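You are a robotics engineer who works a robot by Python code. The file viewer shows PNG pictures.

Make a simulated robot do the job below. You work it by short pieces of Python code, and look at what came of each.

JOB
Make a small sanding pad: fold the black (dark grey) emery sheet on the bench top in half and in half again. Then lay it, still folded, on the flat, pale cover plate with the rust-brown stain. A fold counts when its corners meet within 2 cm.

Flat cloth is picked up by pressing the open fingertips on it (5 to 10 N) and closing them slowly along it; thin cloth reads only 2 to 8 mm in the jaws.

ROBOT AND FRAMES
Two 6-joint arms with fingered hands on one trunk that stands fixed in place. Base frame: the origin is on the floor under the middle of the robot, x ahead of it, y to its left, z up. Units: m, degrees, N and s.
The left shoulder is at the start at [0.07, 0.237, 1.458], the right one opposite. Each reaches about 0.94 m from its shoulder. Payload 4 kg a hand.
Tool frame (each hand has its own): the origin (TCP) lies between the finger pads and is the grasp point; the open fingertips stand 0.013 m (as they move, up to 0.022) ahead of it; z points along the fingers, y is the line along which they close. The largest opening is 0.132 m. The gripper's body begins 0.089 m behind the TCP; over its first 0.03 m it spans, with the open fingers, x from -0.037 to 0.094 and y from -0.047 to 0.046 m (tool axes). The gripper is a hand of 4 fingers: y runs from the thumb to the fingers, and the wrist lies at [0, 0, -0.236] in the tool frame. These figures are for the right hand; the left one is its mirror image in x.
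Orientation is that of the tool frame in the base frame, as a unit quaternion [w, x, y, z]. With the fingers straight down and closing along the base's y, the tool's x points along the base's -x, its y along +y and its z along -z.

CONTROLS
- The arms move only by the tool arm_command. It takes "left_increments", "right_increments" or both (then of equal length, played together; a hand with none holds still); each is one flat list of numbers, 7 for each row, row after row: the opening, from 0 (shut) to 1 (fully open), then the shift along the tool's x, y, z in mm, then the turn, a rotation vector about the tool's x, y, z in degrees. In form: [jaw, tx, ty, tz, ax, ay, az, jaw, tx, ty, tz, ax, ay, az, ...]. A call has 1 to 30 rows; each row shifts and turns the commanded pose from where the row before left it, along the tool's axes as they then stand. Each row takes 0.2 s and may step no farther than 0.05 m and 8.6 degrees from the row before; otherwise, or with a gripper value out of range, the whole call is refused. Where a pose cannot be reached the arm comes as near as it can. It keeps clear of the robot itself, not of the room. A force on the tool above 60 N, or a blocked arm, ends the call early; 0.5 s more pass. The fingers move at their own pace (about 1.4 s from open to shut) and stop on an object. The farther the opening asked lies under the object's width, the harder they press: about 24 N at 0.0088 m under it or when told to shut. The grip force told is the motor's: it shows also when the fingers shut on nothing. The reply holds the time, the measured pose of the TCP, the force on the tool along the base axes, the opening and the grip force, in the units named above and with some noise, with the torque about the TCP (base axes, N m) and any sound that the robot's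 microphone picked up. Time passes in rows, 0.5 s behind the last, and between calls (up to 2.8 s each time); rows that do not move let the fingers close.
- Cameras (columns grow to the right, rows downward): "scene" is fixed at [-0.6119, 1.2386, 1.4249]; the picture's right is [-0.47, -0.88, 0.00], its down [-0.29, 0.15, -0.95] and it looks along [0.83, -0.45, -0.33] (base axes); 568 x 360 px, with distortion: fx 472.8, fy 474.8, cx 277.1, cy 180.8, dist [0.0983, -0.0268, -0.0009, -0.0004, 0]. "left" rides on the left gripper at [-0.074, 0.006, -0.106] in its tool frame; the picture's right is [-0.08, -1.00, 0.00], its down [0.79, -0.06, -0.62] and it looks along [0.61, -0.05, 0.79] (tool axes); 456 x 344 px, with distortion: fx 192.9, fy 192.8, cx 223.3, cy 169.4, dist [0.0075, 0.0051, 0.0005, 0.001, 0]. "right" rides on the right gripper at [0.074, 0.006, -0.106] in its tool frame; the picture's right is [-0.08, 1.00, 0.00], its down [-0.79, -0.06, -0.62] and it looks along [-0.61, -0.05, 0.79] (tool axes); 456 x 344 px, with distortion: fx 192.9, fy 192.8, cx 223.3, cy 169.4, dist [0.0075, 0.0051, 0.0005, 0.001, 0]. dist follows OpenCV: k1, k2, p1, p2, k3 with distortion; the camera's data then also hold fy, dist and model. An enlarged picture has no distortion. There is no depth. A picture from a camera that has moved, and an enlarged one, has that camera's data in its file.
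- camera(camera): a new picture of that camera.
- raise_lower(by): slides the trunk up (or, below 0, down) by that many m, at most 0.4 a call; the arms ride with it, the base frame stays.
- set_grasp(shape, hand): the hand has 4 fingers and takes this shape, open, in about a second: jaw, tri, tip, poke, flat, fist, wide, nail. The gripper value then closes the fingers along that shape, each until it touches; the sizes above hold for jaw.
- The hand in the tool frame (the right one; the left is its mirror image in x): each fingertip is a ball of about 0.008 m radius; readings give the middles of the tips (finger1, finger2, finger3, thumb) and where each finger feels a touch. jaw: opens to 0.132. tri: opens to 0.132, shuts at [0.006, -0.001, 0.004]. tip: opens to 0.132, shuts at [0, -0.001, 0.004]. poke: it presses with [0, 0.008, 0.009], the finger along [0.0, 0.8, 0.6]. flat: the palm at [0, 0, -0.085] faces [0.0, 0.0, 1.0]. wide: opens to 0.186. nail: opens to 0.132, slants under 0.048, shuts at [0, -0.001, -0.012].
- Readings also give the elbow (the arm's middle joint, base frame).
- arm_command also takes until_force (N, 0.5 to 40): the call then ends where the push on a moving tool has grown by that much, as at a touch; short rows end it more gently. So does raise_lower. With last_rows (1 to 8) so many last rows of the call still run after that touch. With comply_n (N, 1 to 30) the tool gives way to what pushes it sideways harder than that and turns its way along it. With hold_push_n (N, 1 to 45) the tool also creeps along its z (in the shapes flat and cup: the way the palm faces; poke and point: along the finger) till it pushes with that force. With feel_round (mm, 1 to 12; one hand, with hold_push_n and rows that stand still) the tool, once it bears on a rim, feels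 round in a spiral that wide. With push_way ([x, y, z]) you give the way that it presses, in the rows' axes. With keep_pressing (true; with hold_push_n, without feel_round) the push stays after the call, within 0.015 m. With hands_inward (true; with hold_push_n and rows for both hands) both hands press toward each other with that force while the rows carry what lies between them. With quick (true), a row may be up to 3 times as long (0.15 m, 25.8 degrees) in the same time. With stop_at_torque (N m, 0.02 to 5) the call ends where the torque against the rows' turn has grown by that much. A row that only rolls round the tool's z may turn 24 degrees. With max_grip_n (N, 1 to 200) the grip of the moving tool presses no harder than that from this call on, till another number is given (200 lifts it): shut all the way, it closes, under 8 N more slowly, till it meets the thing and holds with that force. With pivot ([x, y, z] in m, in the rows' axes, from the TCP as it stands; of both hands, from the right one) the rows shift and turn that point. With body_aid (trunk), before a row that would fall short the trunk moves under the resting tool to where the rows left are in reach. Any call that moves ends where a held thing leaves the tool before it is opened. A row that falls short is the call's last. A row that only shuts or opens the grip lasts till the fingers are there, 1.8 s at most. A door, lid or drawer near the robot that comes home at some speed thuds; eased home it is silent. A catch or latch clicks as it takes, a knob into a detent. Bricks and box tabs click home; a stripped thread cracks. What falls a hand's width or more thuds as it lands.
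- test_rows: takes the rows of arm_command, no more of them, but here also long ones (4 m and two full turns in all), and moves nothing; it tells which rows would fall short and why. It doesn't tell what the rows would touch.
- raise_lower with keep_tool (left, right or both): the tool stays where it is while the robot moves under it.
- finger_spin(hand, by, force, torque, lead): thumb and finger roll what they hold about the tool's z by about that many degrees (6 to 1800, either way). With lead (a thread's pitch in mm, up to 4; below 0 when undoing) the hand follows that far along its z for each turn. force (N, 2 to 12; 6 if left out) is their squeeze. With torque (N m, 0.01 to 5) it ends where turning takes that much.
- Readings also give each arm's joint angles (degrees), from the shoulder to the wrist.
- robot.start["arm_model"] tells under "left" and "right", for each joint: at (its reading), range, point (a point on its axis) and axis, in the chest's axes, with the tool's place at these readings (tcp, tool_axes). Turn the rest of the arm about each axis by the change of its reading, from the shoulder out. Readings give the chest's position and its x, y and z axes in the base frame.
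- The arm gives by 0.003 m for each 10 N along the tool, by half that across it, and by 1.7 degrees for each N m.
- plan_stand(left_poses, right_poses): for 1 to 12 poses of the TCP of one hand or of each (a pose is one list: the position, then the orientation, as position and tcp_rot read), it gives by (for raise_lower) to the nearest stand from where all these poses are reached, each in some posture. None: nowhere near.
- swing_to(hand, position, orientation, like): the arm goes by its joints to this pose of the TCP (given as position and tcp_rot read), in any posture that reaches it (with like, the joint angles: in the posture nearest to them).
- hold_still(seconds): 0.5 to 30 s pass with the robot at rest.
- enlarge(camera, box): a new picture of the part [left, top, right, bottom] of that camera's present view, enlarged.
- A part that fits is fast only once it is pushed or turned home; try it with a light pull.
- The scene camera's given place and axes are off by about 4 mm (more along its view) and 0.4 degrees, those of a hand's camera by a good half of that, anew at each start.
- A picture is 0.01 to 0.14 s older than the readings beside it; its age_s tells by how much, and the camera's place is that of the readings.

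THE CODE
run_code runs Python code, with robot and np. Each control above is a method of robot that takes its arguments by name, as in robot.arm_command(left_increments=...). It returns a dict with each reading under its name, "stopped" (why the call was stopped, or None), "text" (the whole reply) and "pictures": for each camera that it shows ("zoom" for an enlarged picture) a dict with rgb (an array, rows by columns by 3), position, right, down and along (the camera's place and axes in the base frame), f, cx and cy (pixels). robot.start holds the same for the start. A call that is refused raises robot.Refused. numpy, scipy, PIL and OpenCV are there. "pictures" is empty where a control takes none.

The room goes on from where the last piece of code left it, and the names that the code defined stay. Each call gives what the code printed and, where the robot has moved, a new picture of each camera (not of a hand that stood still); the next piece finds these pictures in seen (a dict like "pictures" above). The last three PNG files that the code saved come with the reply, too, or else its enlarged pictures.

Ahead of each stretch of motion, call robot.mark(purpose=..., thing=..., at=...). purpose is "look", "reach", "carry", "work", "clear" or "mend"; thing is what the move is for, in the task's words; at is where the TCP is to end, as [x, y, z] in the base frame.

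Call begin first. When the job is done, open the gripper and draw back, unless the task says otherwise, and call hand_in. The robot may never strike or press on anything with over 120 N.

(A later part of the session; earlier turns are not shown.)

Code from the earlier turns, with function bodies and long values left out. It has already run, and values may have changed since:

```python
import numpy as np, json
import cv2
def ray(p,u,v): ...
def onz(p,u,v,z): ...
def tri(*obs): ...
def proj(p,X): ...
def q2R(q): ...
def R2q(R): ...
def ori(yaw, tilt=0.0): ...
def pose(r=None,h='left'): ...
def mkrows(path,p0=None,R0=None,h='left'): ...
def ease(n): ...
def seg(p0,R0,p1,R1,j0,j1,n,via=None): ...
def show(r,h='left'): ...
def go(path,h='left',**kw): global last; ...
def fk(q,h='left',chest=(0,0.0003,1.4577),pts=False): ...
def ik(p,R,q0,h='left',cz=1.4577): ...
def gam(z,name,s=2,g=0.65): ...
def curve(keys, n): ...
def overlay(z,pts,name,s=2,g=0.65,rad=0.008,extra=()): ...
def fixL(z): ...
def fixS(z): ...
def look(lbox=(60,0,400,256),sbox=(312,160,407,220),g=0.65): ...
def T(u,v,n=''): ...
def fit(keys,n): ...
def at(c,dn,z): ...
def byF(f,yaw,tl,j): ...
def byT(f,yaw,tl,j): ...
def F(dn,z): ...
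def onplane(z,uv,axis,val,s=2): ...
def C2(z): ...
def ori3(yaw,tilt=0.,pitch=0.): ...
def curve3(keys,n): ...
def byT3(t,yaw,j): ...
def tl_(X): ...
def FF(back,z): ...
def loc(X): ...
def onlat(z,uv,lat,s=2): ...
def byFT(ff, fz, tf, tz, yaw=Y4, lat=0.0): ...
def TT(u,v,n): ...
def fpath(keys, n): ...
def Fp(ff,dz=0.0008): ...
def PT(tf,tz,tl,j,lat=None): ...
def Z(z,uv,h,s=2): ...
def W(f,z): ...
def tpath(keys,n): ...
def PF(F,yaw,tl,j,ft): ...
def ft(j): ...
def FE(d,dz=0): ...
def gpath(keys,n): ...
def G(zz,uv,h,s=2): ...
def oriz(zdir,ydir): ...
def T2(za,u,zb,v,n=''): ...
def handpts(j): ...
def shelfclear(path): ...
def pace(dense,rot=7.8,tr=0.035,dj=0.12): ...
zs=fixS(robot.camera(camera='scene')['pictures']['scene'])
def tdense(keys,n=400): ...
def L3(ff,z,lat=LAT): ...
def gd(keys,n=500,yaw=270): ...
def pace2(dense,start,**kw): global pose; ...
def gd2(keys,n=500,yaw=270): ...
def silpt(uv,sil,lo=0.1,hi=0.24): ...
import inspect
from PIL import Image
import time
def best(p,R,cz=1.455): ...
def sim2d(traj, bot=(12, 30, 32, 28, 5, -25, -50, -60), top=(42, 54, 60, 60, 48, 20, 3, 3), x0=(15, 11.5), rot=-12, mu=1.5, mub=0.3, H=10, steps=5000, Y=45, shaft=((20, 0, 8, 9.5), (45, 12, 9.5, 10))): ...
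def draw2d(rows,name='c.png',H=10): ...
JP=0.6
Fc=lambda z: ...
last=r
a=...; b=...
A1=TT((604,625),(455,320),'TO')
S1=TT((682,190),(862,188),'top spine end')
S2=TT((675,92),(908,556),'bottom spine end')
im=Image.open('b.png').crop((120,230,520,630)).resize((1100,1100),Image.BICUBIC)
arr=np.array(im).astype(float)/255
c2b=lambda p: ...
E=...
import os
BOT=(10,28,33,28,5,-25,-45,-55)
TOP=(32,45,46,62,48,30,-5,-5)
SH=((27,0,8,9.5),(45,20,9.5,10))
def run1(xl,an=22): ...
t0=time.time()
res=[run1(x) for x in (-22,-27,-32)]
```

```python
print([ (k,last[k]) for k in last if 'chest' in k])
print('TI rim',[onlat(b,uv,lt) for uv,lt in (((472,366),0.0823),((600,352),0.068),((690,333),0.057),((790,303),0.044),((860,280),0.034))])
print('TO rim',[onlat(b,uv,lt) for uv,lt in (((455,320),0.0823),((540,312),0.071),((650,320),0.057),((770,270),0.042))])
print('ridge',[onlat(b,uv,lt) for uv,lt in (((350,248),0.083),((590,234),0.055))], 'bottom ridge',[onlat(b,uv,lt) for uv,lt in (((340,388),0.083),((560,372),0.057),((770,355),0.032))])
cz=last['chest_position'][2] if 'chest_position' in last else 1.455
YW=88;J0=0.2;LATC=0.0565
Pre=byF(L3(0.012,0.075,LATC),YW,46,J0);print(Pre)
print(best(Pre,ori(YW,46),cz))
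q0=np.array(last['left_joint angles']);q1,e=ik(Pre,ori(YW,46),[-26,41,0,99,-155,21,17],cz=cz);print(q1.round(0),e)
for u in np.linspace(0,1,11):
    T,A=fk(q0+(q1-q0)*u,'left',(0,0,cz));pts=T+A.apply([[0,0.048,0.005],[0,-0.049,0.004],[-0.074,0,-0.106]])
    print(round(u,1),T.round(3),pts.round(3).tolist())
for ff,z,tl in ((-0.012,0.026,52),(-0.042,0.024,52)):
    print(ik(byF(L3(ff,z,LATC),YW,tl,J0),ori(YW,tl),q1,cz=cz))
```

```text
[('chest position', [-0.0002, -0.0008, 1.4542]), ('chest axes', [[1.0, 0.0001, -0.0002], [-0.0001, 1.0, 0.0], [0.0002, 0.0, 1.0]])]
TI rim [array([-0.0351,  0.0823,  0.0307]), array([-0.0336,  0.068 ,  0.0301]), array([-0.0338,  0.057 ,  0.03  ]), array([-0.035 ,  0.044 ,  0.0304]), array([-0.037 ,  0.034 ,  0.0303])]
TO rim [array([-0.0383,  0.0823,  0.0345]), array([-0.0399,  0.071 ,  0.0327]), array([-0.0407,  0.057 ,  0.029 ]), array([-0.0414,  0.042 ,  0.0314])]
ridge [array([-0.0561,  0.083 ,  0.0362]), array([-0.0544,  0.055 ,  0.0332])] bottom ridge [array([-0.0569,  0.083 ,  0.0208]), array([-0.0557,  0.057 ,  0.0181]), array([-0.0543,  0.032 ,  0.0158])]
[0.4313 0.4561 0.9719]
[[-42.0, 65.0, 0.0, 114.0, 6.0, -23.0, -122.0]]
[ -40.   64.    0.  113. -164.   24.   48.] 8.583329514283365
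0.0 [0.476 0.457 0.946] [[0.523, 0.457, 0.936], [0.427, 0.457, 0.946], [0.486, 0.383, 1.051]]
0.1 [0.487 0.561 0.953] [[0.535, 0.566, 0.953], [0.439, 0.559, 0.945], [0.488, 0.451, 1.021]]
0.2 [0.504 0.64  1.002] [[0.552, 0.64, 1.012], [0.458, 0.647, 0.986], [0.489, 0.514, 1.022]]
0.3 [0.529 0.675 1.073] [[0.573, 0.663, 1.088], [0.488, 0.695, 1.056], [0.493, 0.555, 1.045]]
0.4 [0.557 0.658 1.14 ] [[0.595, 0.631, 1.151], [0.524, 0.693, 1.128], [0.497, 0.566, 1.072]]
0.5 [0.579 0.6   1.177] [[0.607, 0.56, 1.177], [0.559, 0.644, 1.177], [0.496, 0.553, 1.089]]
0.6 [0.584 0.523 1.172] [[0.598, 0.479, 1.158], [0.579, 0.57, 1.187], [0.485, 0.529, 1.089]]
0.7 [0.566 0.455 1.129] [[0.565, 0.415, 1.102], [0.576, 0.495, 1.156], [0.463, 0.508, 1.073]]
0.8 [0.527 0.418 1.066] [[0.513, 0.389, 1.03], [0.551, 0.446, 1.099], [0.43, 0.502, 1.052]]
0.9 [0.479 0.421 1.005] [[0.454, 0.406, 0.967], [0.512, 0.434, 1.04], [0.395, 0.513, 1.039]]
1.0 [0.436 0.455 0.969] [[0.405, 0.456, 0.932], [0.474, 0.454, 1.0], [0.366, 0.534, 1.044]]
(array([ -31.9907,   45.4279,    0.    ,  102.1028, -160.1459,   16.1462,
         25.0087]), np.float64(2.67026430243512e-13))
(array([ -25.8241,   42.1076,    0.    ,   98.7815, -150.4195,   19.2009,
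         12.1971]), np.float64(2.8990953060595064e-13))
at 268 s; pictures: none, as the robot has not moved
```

```python
cz=1.4542
T1=np.array([0.455,0.475,0.985]);R1=ori(270,-46)
qa,e=ik(T1,R1,q0,cz=cz);print(qa.round(0),e)
for ff,z,lat,yw,tl in ((-0.002,0.05,0.062,90,50),(-0.006,0.045,0.062,88,52),(-0.006,0.05,0.07,88,52),(-0.006,0.05,0.062,84,52),(-0.006,0.05,0.062,92,52),(-0.006,0.05,0.062,88,56)):
    Pre=byF(L3(ff,z,lat),yw,tl,J0);q1,e=ik(Pre,ori(yw,tl),[-26,41,0,99,-155,21,17],cz=cz);print(ff,z,lat,yw,tl,q1.round(0),round(e,2))
Pre=byF(L3(-0.006,0.05,0.064),92,52,J0);q1,e=ik(Pre,ori(92,52),[-26,41,0,99,-155,21,17],cz=cz)
for u in np.linspace(0,1,11):
    T,A=fk(qa+(q1-qa)*u,'left',(0,0,cz));pts=T+A.apply([[0.023,0.022,0.005],[-0.023,0.022,0.005],[0,-0.023,0.004],[-0.074,0,-0.106]])
    print(round(u,1),T.round(3),pts.round(3).tolist())
```

```text
[-39.  67.   0. 112.  11. -24.  57.] 2.9423738183660446e-13
-0.002 0.05 0.062 90 50 [ -36.   53.    0.  107. -164.   20.   38.] 6.32
-0.006 0.045 0.062 88 52 [ -35.   52.    0.  105. -164.   16.   35.] 3.78
-0.006 0.05 0.07 88 52 [ -36.   54.    0.  105. -164.   15.   37.] 5.01
-0.006 0.05 0.062 84 52 [ -37.   54.    0.  105. -161.   13.   32.] 0.0
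-0.006 0.05 0.062 92 52 [ -34.   52.    0.  106. -164.   20.   38.] 11.81
-0.006 0.05 0.062 88 56 [ -36.   52.    0.  103. -164.   10.   35.] 11.47
0.0 [0.455 0.475 0.985] [[0.474, 0.498, 0.997], [0.474, 0.452, 0.997], [0.442, 0.475, 0.966], [0.379, 0.401, 1.059]]
0.1 [0.475 0.473 1.006] [[0.495, 0.489, 1.025], [0.487, 0.445, 1.015], [0.465, 0.48, 0.985], [0.376, 0.403, 1.051]]
0.2 [0.487 0.463 1.023] [[0.507, 0.47, 1.047], [0.493, 0.432, 1.026], [0.482, 0.476, 1.004], [0.372, 0.407, 1.041]]
0.3 [0.492 0.448 1.033] [[0.51, 0.445, 1.06], [0.492, 0.416, 1.029], [0.491, 0.465, 1.017], [0.368, 0.414, 1.029]]
0.4 [0.491 0.43  1.035] [[0.505, 0.418, 1.061], [0.485, 0.401, 1.023], [0.495, 0.451, 1.024], [0.363, 0.424, 1.017]]
0.5 [0.485 0.416 1.028] [[0.495, 0.395, 1.05], [0.475, 0.392, 1.008], [0.493, 0.437, 1.022], [0.36, 0.438, 1.005]]
0.6 [0.476 0.408 1.013] [[0.481, 0.38, 1.028], [0.464, 0.392, 0.988], [0.488, 0.428, 1.013], [0.358, 0.457, 0.995]]
0.7 [0.467 0.408 0.993] [[0.467, 0.377, 1.001], [0.453, 0.402, 0.965], [0.482, 0.425, 0.999], [0.359, 0.478, 0.99]]
0.8 [0.459 0.418 0.973] [[0.455, 0.386, 0.971], [0.446, 0.422, 0.944], [0.476, 0.431, 0.983], [0.361, 0.5, 0.99]]
0.9 [0.454 0.438 0.955] [[0.446, 0.409, 0.944], [0.441, 0.452, 0.929], [0.471, 0.444, 0.969], [0.365, 0.522, 0.997]]
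1.0 [0.452 0.465 0.945] [[0.441, 0.441, 0.926], [0.441, 0.487, 0.924], [0.469, 0.465, 0.96], [0.371, 0.541, 1.011]]
at 268 s; pictures: none, as the robot has not moved
```

```python
p,R=pose()
Pre=byF(L3(-0.005,0.048,0.060),85,52,J0);q1,e=ik(Pre,ori(85,52),[-26,41,0,99,-155,21,17],cz=cz);print(q1.round(0),e)
robot.mark(purpose='mend',thing='emery sheet (fingers to its gaping ends)',at=[float(x) for x in Pre])
path=fit([(p,270,5.8,JP),([0.468,0.466,0.972],270,-18,0.4),([0.458,0.475,0.980],270,-45,J0)],7)
r=go(path)
r=robot.swing_to(hand='left',position=[float(x) for x in Pre],orientation=[float(x) for x in R2q(ori(85,52))],like=[float(x) for x in q1]);last=r;show(r)
zl=fixL(robot.camera(camera='left')['pictures']['left']);X0=[0.485,0.457,0.893];c=proj(zl,X0);s=proj(zs,X0)
a,b=look((int(c[0]-70),int(c[1]-53),int(c[0]+70),int(c[1]+53)),(int(s[0]-24),int(s[1]-17),int(s[0]+24),int(s[1]+13)),g=0.5)
```

```text
[ -36.   53.    0.  105. -164.   14.   34.] 9.848869480318858e-10
t 270.2 stopped None pos [0.4584 0.4744 0.9807] F [0.2, -0.3, 0.1] T [-0.02, 0.0, 0.02] open 0.0292 grip 3.0
 z axis [ 0.7049 -0.0055 -0.7093] y axis [ 0.7093 -0.0023  0.7049] joints [-36.9, 64.8, 0.0, 111.3, 17.8, -25.7, 48.5]
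 tips tool [[-0.0233, 0.0226, 0.0049], [-0.0001, 0.0222, 0.0053], [0.0225, 0.0219, 0.0054], [0.0001, -0.0251, 0.0042]]
 tips base [[0.4778, 0.451, 0.9932], [0.4779, 0.4742, 0.9926], [0.4779, 0.4968, 0.9923], [0.4436, 0.4745, 0.96]]
t 275.9 stopped None pos [0.4461 0.4578 0.9453] F [-0.8, -0.7, -0.2] T [-0.02, 0.0, 0.0] open 0.027 grip 0.1
 z axis [ 0.7857 -0.0709 -0.6146] y axis [-0.6121  0.055  -0.7889] joints [-36.5, 53.1, 0.0, 105.2, -164.3, 13.4, 34.8]
 tips tool [[-0.0228, 0.0211, 0.0042], [-0.0004, 0.0212, 0.0052], [0.0232, 0.0209, 0.0049], [0.0, -0.0229, 0.0033]]
 tips base [[0.4385, 0.4814, 0.9261], [0.4372, 0.459, 0.9254], [0.4351, 0.4355, 0.9258], [0.4627, 0.4563, 0.9613]]
at 276 s; pictures: scene, left, a.png, b.png
```

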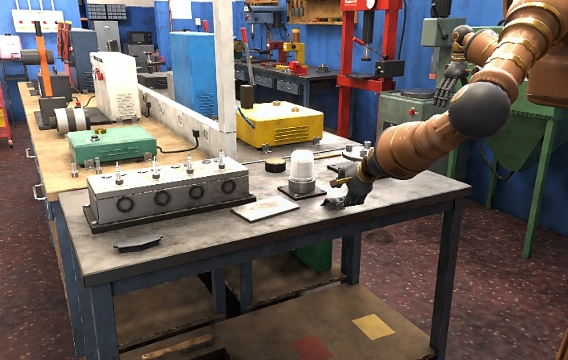

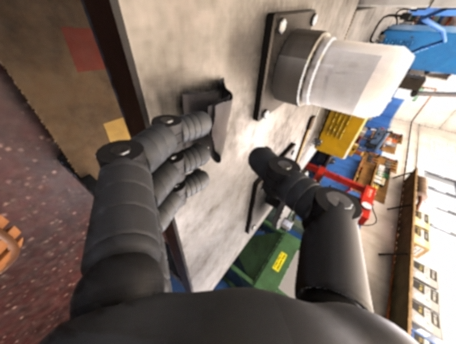

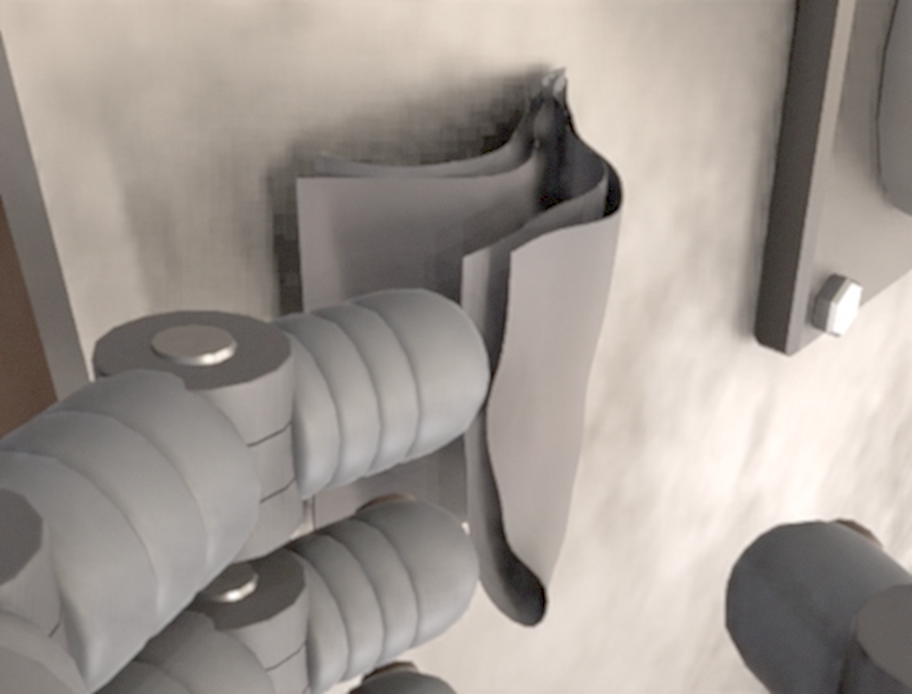

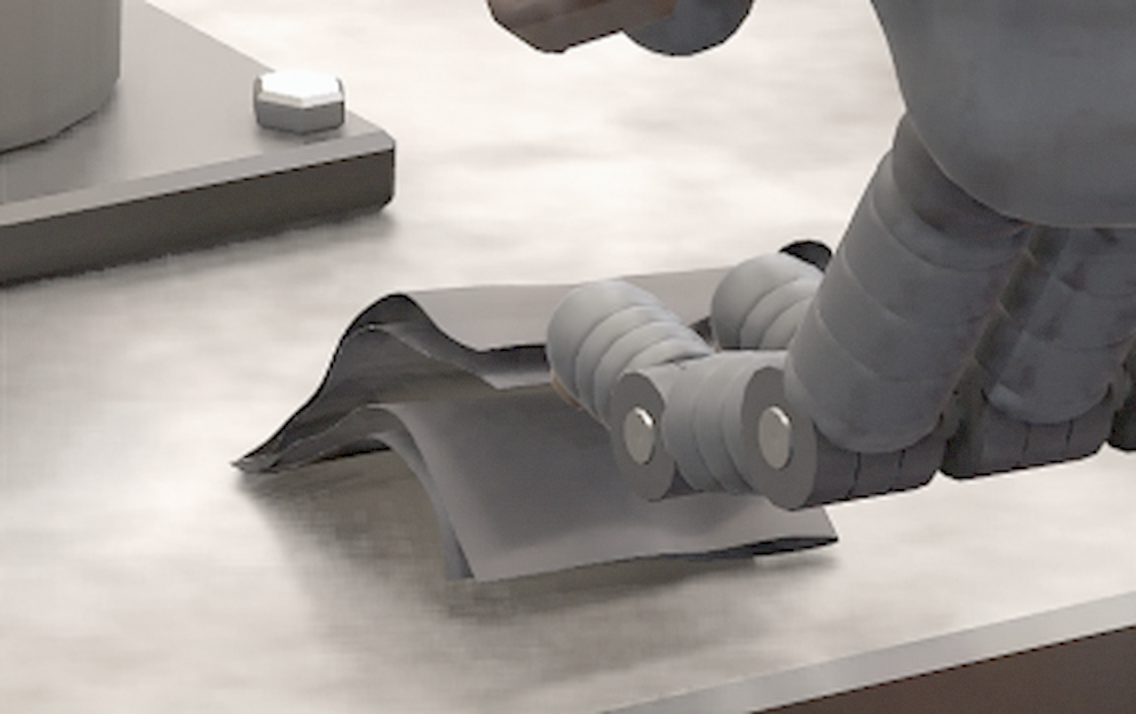

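```python
for u,v,n in (((512,252),(478,351),'TO'),((464,257),(497,389),'TI'),((298,179),(472,581),'BI'),((318,154),(446,579),'BO'),((565,68),(231,464),'crease')): TT(u,v,n)
p,R=pose();print(loc(p+R.apply(last['left_fingertips'][1])))
def fdense(keys,n=400):
    from scipy.interpolate import PchipInterpolator
    K=np.array([list(k[0])+[k[1],k[2],k[3]] for k in keys],float)
    d=np.linalg.norm(np.diff(K[:,:3],axis=0),axis=1)+0.0003*np.abs(np.diff(K[:,3]))+0.0004*np.abs(np.diff(K[:,4]))+0.03*np.abs(np.diff(K[:,5]))
    t=np.r_[0,np.cumsum(d)]/d.sum();f=PchipInterpolator(t,K,axis=0)
    return [(byF(v[:3],v[3],v[4],v[5]),ori(v[3],v[4]),float(np.clip(v[5],0,1))) for v in f(np.arange(1,n+1)/n)]
F0=p+R.apply([0,0.2*0.066+0.0082,0.005])
path=pace(fdense([(F0,85,52,0.2),(L3(-0.009,0.031,0.058),86,52,0.16),(L3(-0.019,0.0215,0.057),87,52,0.13),(L3(-0.040,0.021,0.057),88,52,0.13)]),tr=0.009)
print(len(path),robot.test_rows(left_increments=mkrows(path))['text'])
robot.mark(purpose='mend',thing='emery sheet (fingers into the gape)',at=[float(x) for x in path[-1][0]])
r=go(path)
def lk(X0,hw=70,sw=24,g=0.5):
    global a,b,zl
    zl=fixL(robot.camera(camera='left')['pictures']['left']);c=proj(zl,X0);s=proj(zs,X0)
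    a,b=look((int(c[0]-hw),int(c[1]-hw*.76),int(c[0]+hw),int(c[1]+hw*.76)),(int(s[0]-sw),int(s[1]-sw*.68),int(s[0]+sw),int(s[1]+sw*.58)),g=g)
lk([0.48,0.465,0.897])
```

```text
TO [0.4756 0.479  0.9102] loc [-0.0436  0.079   0.0322] err 0.0001
TI [0.4714 0.4788 0.9064] loc [-0.0394  0.0788  0.0284] err 0.0001
BI [0.469  0.4827 0.8819] loc [-0.037   0.0827  0.0039] err 0.0003
BO [0.4733 0.484  0.8809] loc [-0.0413  0.084   0.0029] err 0.0
crease [0.5284 0.4808 0.8766] loc [-0.0964  0.0808 -0.0014] err 0.0004
[-0.0052  0.059   0.0474]
7 every row is in reach
left fingertips at the last pose, as now bent (base frame): [[0.47, 0.481, 0.896], [0.47, 0.458, 0.896], [0.469, 0.435, 0.896], [0.495, 0.458, 0.931]]
t 277.7 stopped None pos [0.4789 0.4577 0.9151] F [0.6, -0.5, -0.6] T [0.04, 0.01, -0.02] open 0.0171 grip 0.1
 z axis [ 0.7857 -0.0263 -0.6181] y axis [-0.6177  0.0218 -0.7861] joints [-26.4, 42.0, 0.0, 98.2, -150.5, 18.2, 12.0]
 tips tool [[-0.0234, 0.0173, 0.0044], [-0.0006, 0.0174, 0.0051], [0.0233, 0.0172, 0.0053], [-0.0007, -0.0166, 0.0041]]
 tips base [[0.4725, 0.4813, 0.8988], [0.4722, 0.4585, 0.8983], [0.4716, 0.4346, 0.8983], [0.4924, 0.4579, 0.9256]]
at 278 s; pictures: scene, left, a.png, b.png
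```

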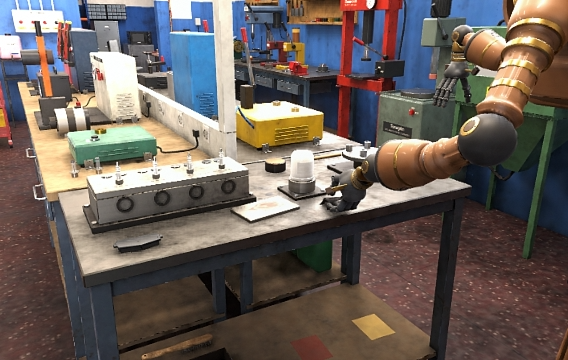

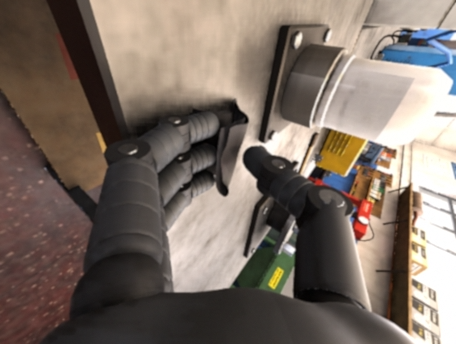

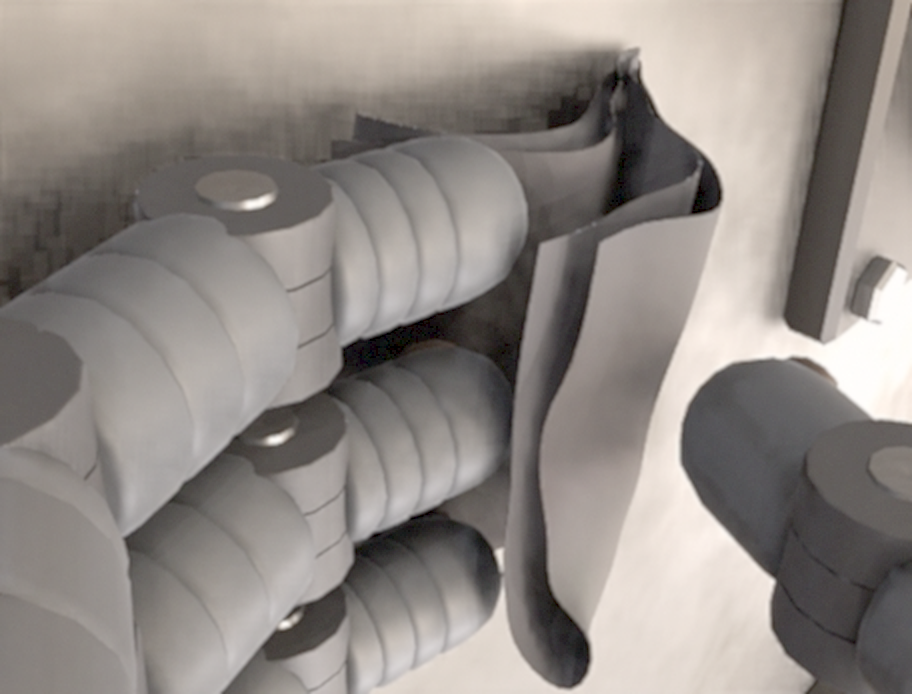

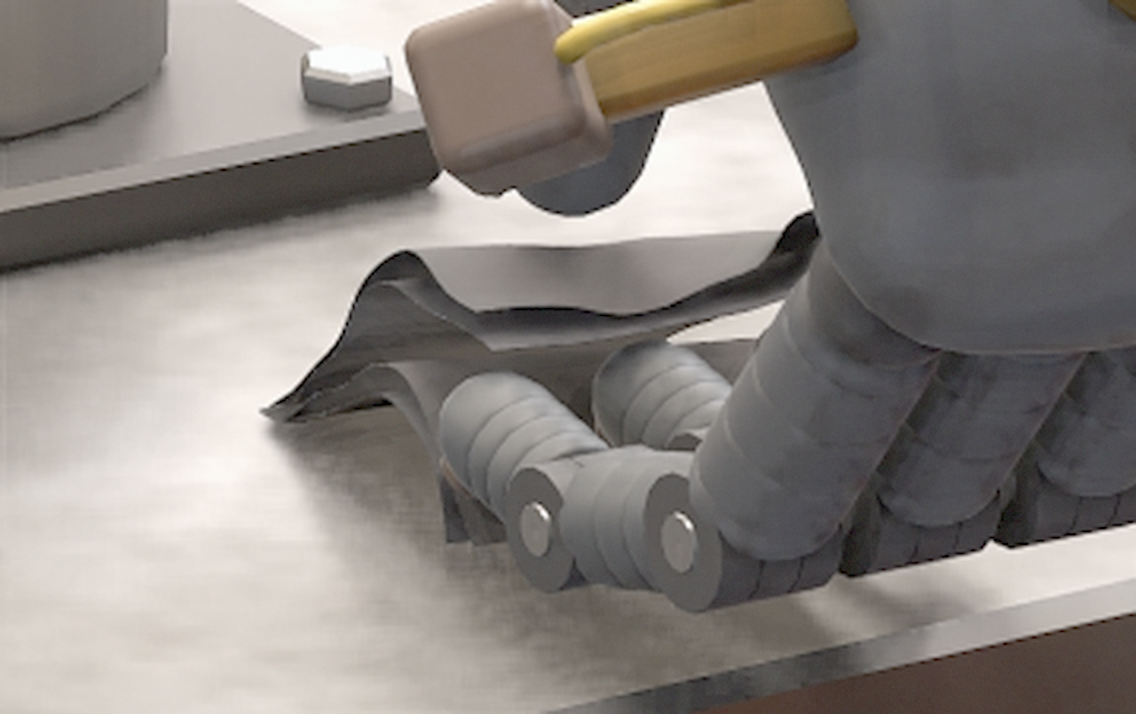

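```python
for u,v,n in (((600,240),(478,312),'TO'),((540,242),(495,350),'TI'),((357,114),(445,543),'BO'),((638,50),(261,411),'crease'),((719,195),(404,251),'TO ridge'),((606,142),(378,366),'BI ridge'),((575,685),(812,212),'tube')): TT(u,v,n)
for lat in (0.080,0.082):
  print(lat,[onlat(a,uv,lat) for uv in ((540,242),(600,240),(719,195),(606,142),(510,150),(357,114),(638,50))])
  print(lat,[onlat(b,uv,lat) for uv in ((495,350),(478,312),(404,251),(378,366),(261,411))])
p,R=pose();print([loc(t) for t in p+R.apply(last['left_fingertips'])])
print('finger1 from pictures');TT((458,207),(495,425),'f1')
```

```text
TO [0.4873 0.4786 0.9083] loc [-0.0553  0.0786  0.0303] err 0.0005
TI [0.4823 0.4791 0.9048] loc [-0.0503  0.0791  0.0268] err 0.0003
BO [0.4841 0.484  0.8787] loc [-0.0521  0.084   0.0007] err 0.0
crease [0.539  0.4767 0.8764] loc [-0.107   0.0767 -0.0016] err 0.0005
TO ridge [0.5031 0.4794 0.9117] loc [-0.0711  0.0794  0.0337] err 0.0006
BI ridge [0.5106 0.4772 0.8923] loc [-0.0786  0.0772  0.0143] err 0.0
tube [0.4695 0.4397 0.9215] loc [-0.0375  0.0397  0.0435] err 0.0008
0.08 [array([-0.0496,  0.08  ,  0.0276]), array([-0.054 ,  0.08  ,  0.0315]), array([-0.0708,  0.08  ,  0.0345]), array([-0.0732,  0.08  ,  0.0181]), array([-0.0639,  0.08  ,  0.0119]), array([-0.059 ,  0.08  , -0.0065]), array([-0.0999,  0.08  ,  0.0036])]
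0.08 [array([-0.0485,  0.08  ,  0.0276]), array([-0.0525,  0.08  ,  0.0313]), array([-0.0695,  0.08  ,  0.0338]), array([-0.0745,  0.08  ,  0.0163]), array([-0.1013,  0.08  ,  0.0006])]
0.082 [array([-0.0465,  0.082 ,  0.0299]), array([-0.0507,  0.082 ,  0.0337]), array([-0.067 ,  0.082 ,  0.0366]), array([-0.0693,  0.082 ,  0.0208]), array([-0.0603,  0.082 ,  0.0148]), array([-0.0556,  0.082 , -0.003 ]), array([-0.095 ,  0.082 ,  0.0068])]
0.082 [array([-0.0456,  0.082 ,  0.0289]), array([-0.0496,  0.082 ,  0.0327]), array([-0.0666,  0.082 ,  0.0352]), array([-0.0716,  0.082 ,  0.0177]), array([-0.0983,  0.082 ,  0.002 ])]
[array([-0.0405,  0.0813,  0.0208]), array([-0.0402,  0.0585,  0.0203]), array([-0.0396,  0.0346,  0.0203]), array([-0.0604,  0.0579,  0.0476])]
finger1 from pictures
f1 [0.4812 0.4797 0.8951] loc [-0.0492  0.0797  0.0171] err 0.0005
at 278 s; pictures: none, as the robot has not moved
```

```python
tips=p+R.apply(last['left_fingertips'])
def ov(z,fn,pts,rad=0.008,g=0.5):
    im=np.array(Image.open(fn).convert('RGB')).copy()
    for X in pts:
        u=(proj(z,X)+.5)*2-.5;d=(X-z['position'])@z['along'];cv2.circle(im,(int(u[0]),int(u[1])),int(2*z['f']*rad/d),(255,0,0),1);cv2.circle(im,(int(u[0]),int(u[1])),2,(255,0,0),-1)
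    return im
Image.fromarray(ov(a,'a.png',tips)).save('c.png');Image.fromarray(ov(b,'b.png',tips)).save('d.png')
print(a['position'],b['position'])
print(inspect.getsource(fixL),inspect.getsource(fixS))
```

```text
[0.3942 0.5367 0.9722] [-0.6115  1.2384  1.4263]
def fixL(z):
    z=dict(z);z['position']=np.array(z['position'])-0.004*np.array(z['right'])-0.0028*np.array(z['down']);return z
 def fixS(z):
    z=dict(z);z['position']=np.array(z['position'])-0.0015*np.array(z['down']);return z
at 278 s; pictures: c.png, d.png
```

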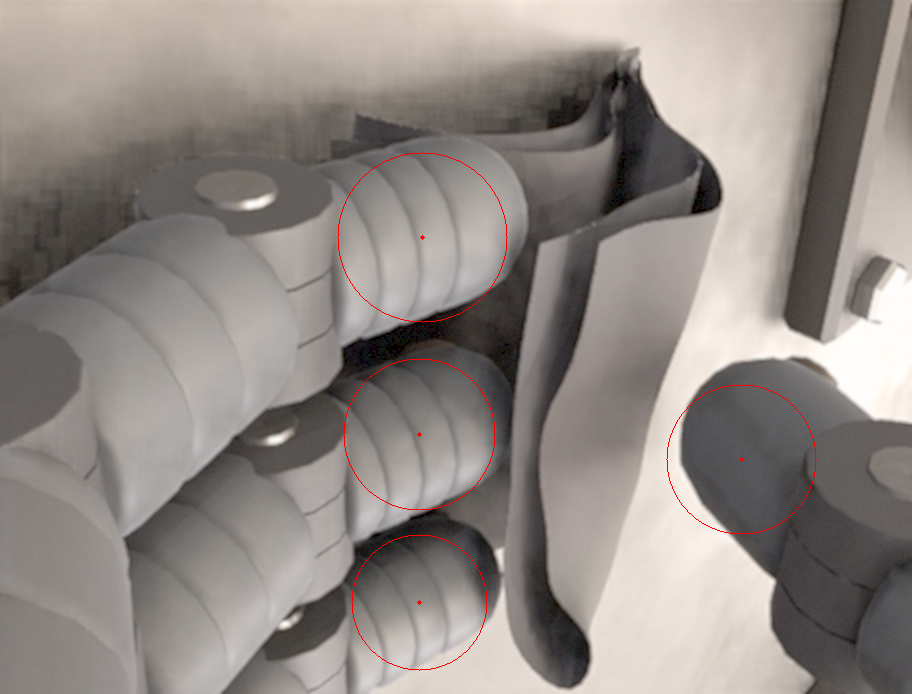

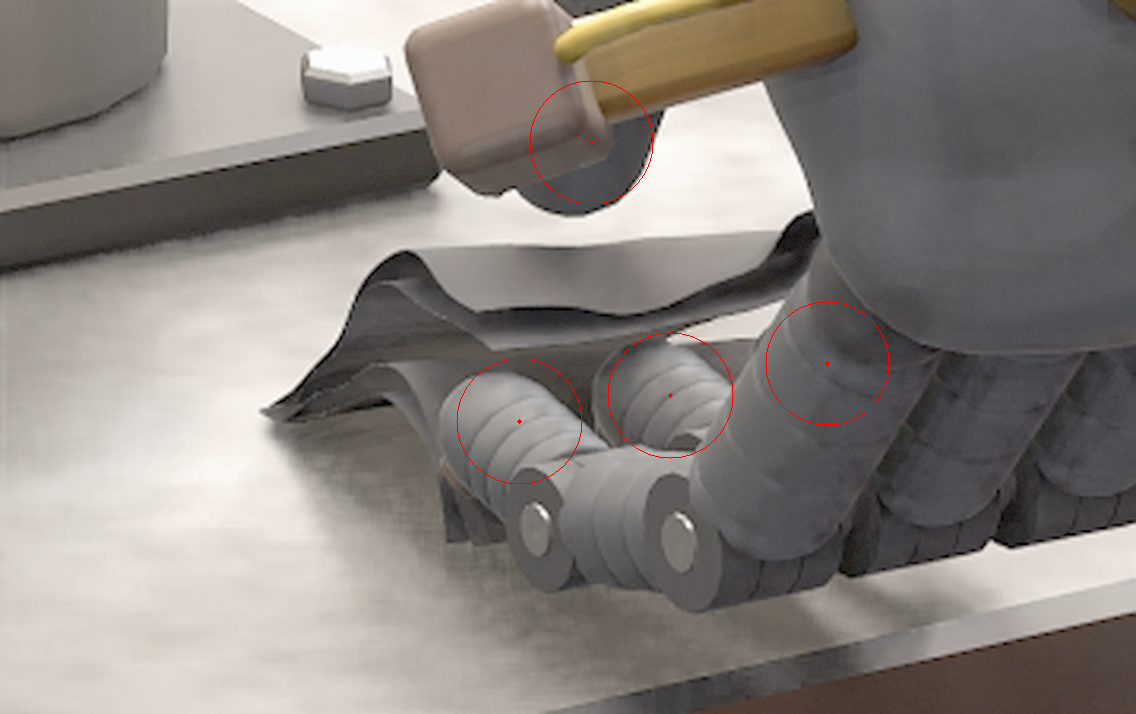

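```python
p,R=pose();F0=p+R.apply([0,0.13*0.066+0.0082,0.005]);print(loc(F0))
path=[(byF(L3(ff,z,0.0572),88,tl,j),ori(88,tl),j) for ff,z,tl,j in ((-0.0400,0.0188,50,0.16),(-0.0408,0.0175,46,0.19),(-0.0425,0.0172,41,0.22),(-0.0445,0.0172,36,0.22),(-0.046,0.0172,33,0.22))]
print(robot.test_rows(left_increments=mkrows(path))['text'])
r=go(path)
lk([0.492,0.465,0.899],hw=60)
p,R=pose();print([loc(t) for t in p+R.apply(last['left_fingertips'])])
```

```text
[-0.0405  0.0579  0.0208]
every row is in reach
left fingertips at the last pose, as now bent (base frame): [[0.483, 0.481, 0.899], [0.483, 0.458, 0.899], [0.482, 0.435, 0.899], [0.511, 0.457, 0.919]]
t 279.0 stopped None pos [0.4948 0.4575 0.9118] F [0.0, 0.3, 0.4] T [-0.03, 0.04, 0.01] open 0.0292 grip 0.0
 z axis [ 0.5474 -0.0166 -0.8367] y axis [-0.8363  0.026  -0.5476] joints [-15.0, 41.2, 0.0, 98.3, -142.8, 48.2, 5.0]
 tips tool [[-0.0233, 0.0218, 0.0053], [-0.0001, 0.0215, 0.0051], [0.0224, 0.0219, 0.0054], [-0.0001, -0.0243, 0.0027]]
 tips base [[0.4802, 0.4813, 0.8954], [0.4796, 0.4581, 0.8958], [0.4787, 0.4356, 0.8953], [0.5166, 0.4569, 0.9228]]
[array([-0.0482,  0.0813,  0.0174]), array([-0.0476,  0.0581,  0.0178]), array([-0.0467,  0.0356,  0.0173]), array([-0.0846,  0.0569,  0.0448])]
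at 279 s; pictures: scene, left, a.png, b.png
```

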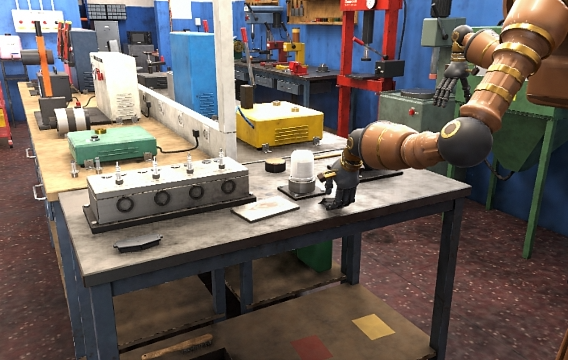

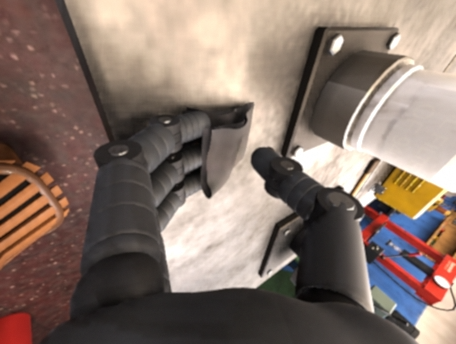

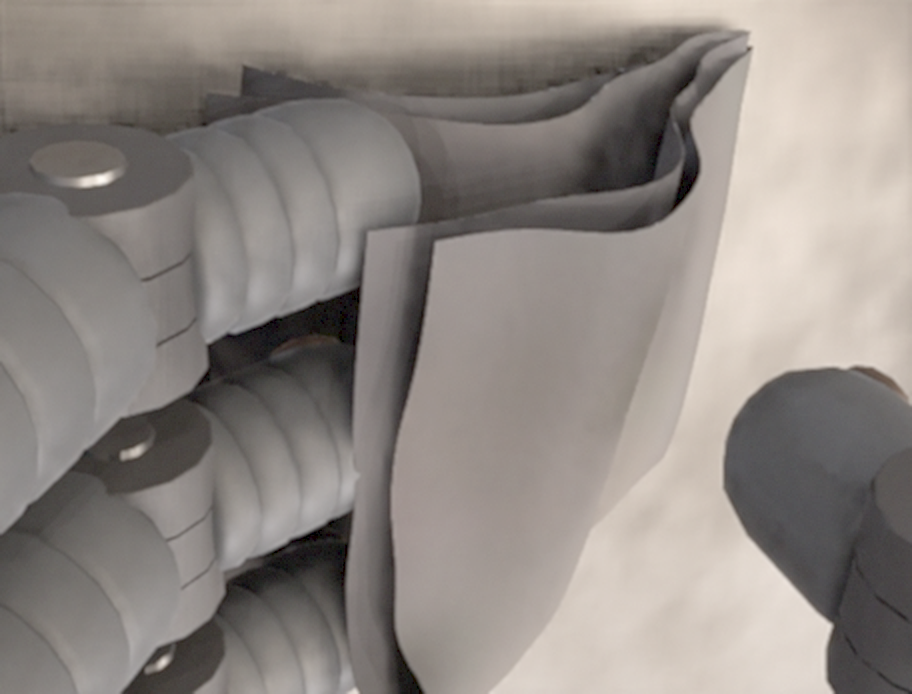

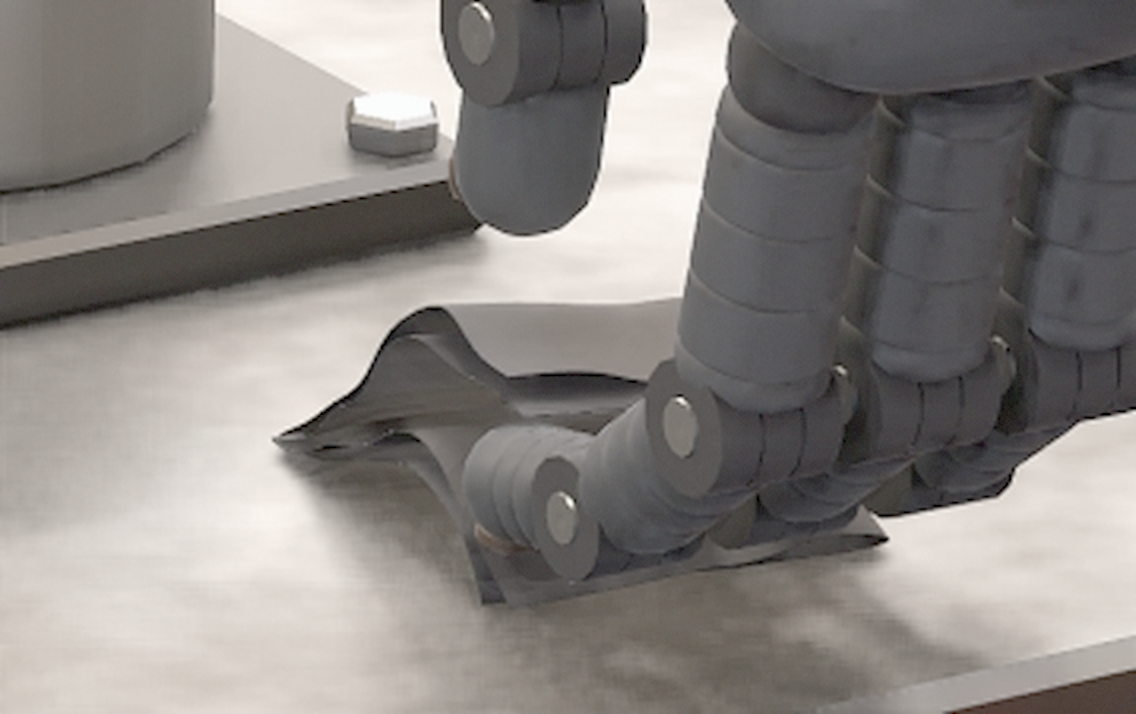

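```python
for u,v,n in (((434,240),(507,377),'TO'),((367,231),(522,417),'TI'),((245,66),(481,604),'BO'),((207,94),(507,607),'BI'),((750,48),(273,440),'crease'),((625,230),(433,308),'TO ridge'),((690,185),(385,342),'TO s40')): TT(u,v,n)
print([onlat(b,uv,0.082) for uv in ((273,440),(320,412),(362,382),(385,342),(410,317),(433,308),(460,328),(507,377))])
print([onlat(b,uv,0.083) for uv in ((310,448),(360,447),(400,434),(425,447),(455,490),(507,607))])
print('mid ridge',onlat(b,(600,305),0.056))
```

```text
TO [0.4839 0.4826 0.9077] loc [-0.0519  0.0826  0.0297] err 0.0004
TI [0.4803 0.4824 0.9035] loc [-0.0483  0.0824  0.0255] err 0.0005
BO [0.482  0.4864 0.8781] loc [-0.05    0.0864  0.0001] err 0.0005
BI [0.478 0.485 0.879] loc [-0.046  0.085  0.001] err 0.0006
crease [0.5431 0.478  0.8772] loc [-0.1111  0.078  -0.0008] err 0.0008
TO ridge [0.5    0.4822 0.9116] loc [-0.068   0.0822  0.0336] err 0.0012
TO s40 [0.5166 0.4779 0.9003] loc [-0.0846  0.0779  0.0223] err 0.0015
[array([-0.1065,  0.082 ,  0.0018]), array([-0.0956,  0.082 ,  0.0095]), array([-0.0861,  0.082 ,  0.017 ]), array([-0.0811,  0.082 ,  0.0242]), array([-0.0756,  0.082 ,  0.0296]), array([-0.0704,  0.082 ,  0.0325]), array([-0.0642,  0.082 ,  0.0319]), array([-0.0533,  0.082 ,  0.029 ])]
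[array([-0.0962,  0.083 ,  0.0044]), array([-0.0846,  0.083 ,  0.0087]), array([-0.0755,  0.083 ,  0.0137]), array([-0.0697,  0.083 ,  0.0139]), array([-0.0626,  0.083 ,  0.0105]), array([-0.05 ,  0.083, -0.001])]
mid ridge [-0.0707  0.056   0.0282]
at 279 s; pictures: none, as the robot has not moved
```

```python
LT=0.0572
path=[(byF(L3(ff,z,LT),88,tl,j),ori(88,tl),j) for ff,z,tl,j in ((-0.0465,0.0180,29,0.22),(-0.047,0.0185,24.5,0.22),(-0.0473,0.0187,24,0.195),(-0.0475,0.0189,24,0.17),(-0.0475,0.019,24,0.145))]
e=path[-1];Th=loc(e[0]+e[1].apply([0,-0.145*0.066-0.0095,0.0035]));print(Th)
path+=[(byT(L3(Th[0]+dx,Th[2]+dz,Th[1]),88,tl,j),ori(88,tl),j) for dx,dz,tl,j in ((0,0,22.5,0.12),(0,0.0003,22,0.095),(0.0003,0.001,23,0.07))]
for e in path: print(loc(e[0]+e[1].apply([0,e[2]*0.066+0.0082,0.005])),loc(e[0]+e[1].apply([0,-e[2]*0.066-0.0095,0.0035])))
robot.mark(purpose='reach',thing='emery sheet (pinch its top leg)',at=[float(x) for x in path[-1][0]])
r=go(path,max_grip_n=3)
lk([0.502,0.465,0.899],hw=60)
p,R=pose();print([loc(t) for t in p+R.apply(last['left_fingertips'])])
```

```text
[-0.0805  0.056   0.0354]
[-0.0465  0.0572  0.018 ] [-0.0866  0.0558  0.042 ]
[-0.047   0.0572  0.0185] [-0.0889  0.0557  0.0392]
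[-0.0473  0.0572  0.0187] [-0.0864  0.0558  0.0377]
[-0.0475  0.0572  0.0189] [-0.0835  0.0559  0.0366]
[-0.0475  0.0572  0.019 ] [-0.0805  0.056   0.0354]
[-0.0501  0.0571  0.0212] [-0.0805  0.056   0.0354]
[-0.053  0.057  0.023] [-0.0805  0.056   0.0357]
[-0.056   0.0568  0.0245] [-0.0802  0.056   0.0364]
t 280.9 stopped None pos [0.4977 0.4555 0.9132] F [0.0, -1.2, -0.2] T [-0.04, 0.0, -0.06] open 0.0172 grip 3.0
 z axis [ 0.3863 -0.02   -0.9222] y axis [-0.9215  0.0349 -0.3867] joints [-7.3, 38.8, 0.0, 95.6, -141.8, 64.3, 1.3]
 tips tool [[-0.0231, 0.0162, 0.0045], [-0.0004, 0.0149, 0.0042], [0.0226, 0.0168, 0.0052], [0.0001, -0.0149, 0.0033]]
 tips base [[0.4854, 0.4791, 0.9027], [0.4856, 0.4563, 0.9036], [0.4833, 0.4334, 0.902], [0.5127, 0.4548, 0.9159]]
[array([-0.0534,  0.0791,  0.0247]), array([-0.0536,  0.0563,  0.0256]), array([-0.0513,  0.0334,  0.024 ]), array([-0.0807,  0.0548,  0.0379])]
at 281 s; pictures: scene, left, a.png, b.png
```

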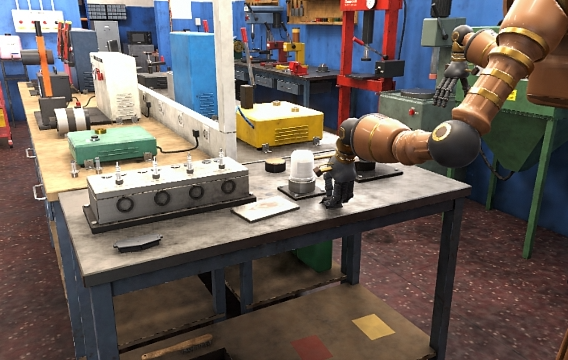

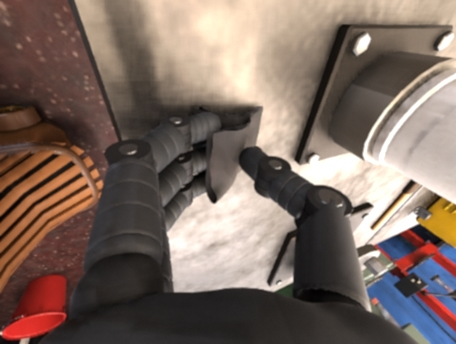

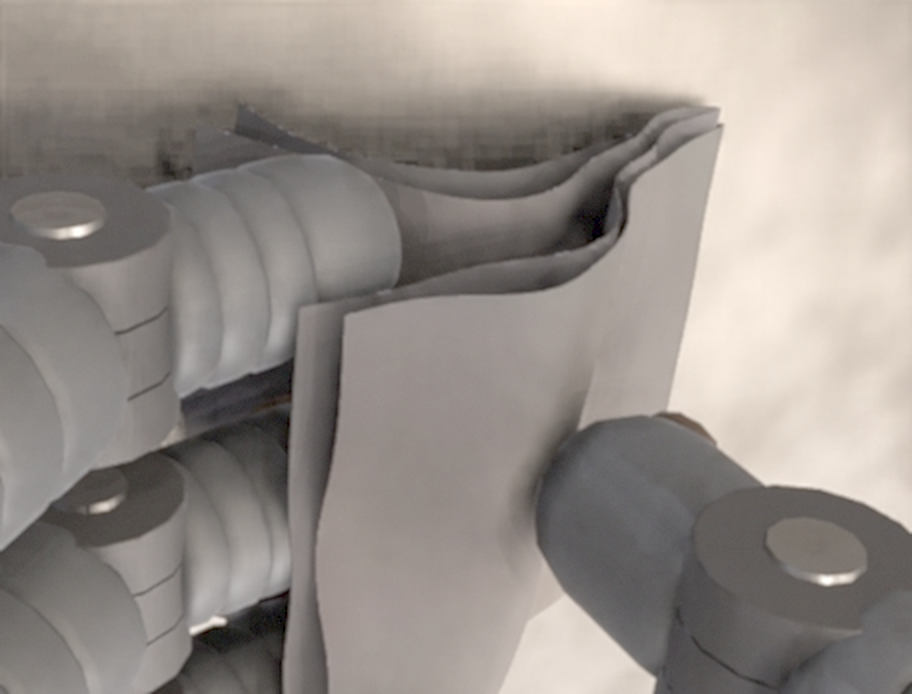

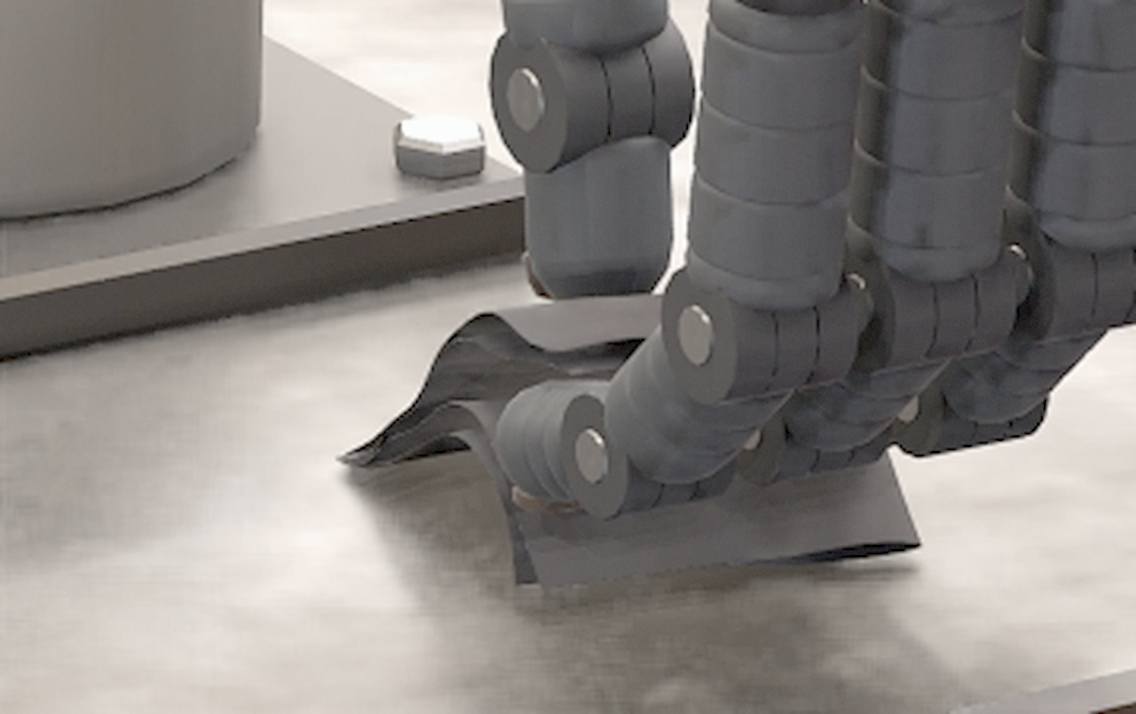

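```python
lk([0.502,0.465,0.899],hw=60)
r=robot.hold_still(seconds=0.5);last=r;show(r)
p,R=pose();print([loc(t) for t in p+R.apply(last['left_fingertips'])])
```

```text
t 281.4 stopped None pos [0.4978 0.4555 0.9131] F [0.0, -0.2, 0.3] T [-0.01, 0.0, 0.01] open 0.016 grip 2.5
 z axis [ 0.3863 -0.02   -0.9222] y axis [-0.9215  0.0349 -0.3867] joints [-7.4, 38.8, 0.0, 95.6, -141.8, 64.2, 1.3]
 tips tool [[-0.0231, 0.0162, 0.0045], [-0.0003, 0.015, 0.0053], [0.0226, 0.0168, 0.0052], [0.0001, -0.0149, 0.0033]]
 tips base [[0.4855, 0.4791, 0.9026], [0.486, 0.4562, 0.9024], [0.4834, 0.4334, 0.9019], [0.5128, 0.4548, 0.9158]]
  left_mean force [0.58, -0.22, 0.01]
  right_mean force [0.27, 0.44, 0.25]
[array([-0.0535,  0.0791,  0.0246]), array([-0.054 ,  0.0562,  0.0244]), array([-0.0514,  0.0334,  0.0239]), array([-0.0808,  0.0548,  0.0378])]
at 281 s; pictures: scene, a.png, b.png
```

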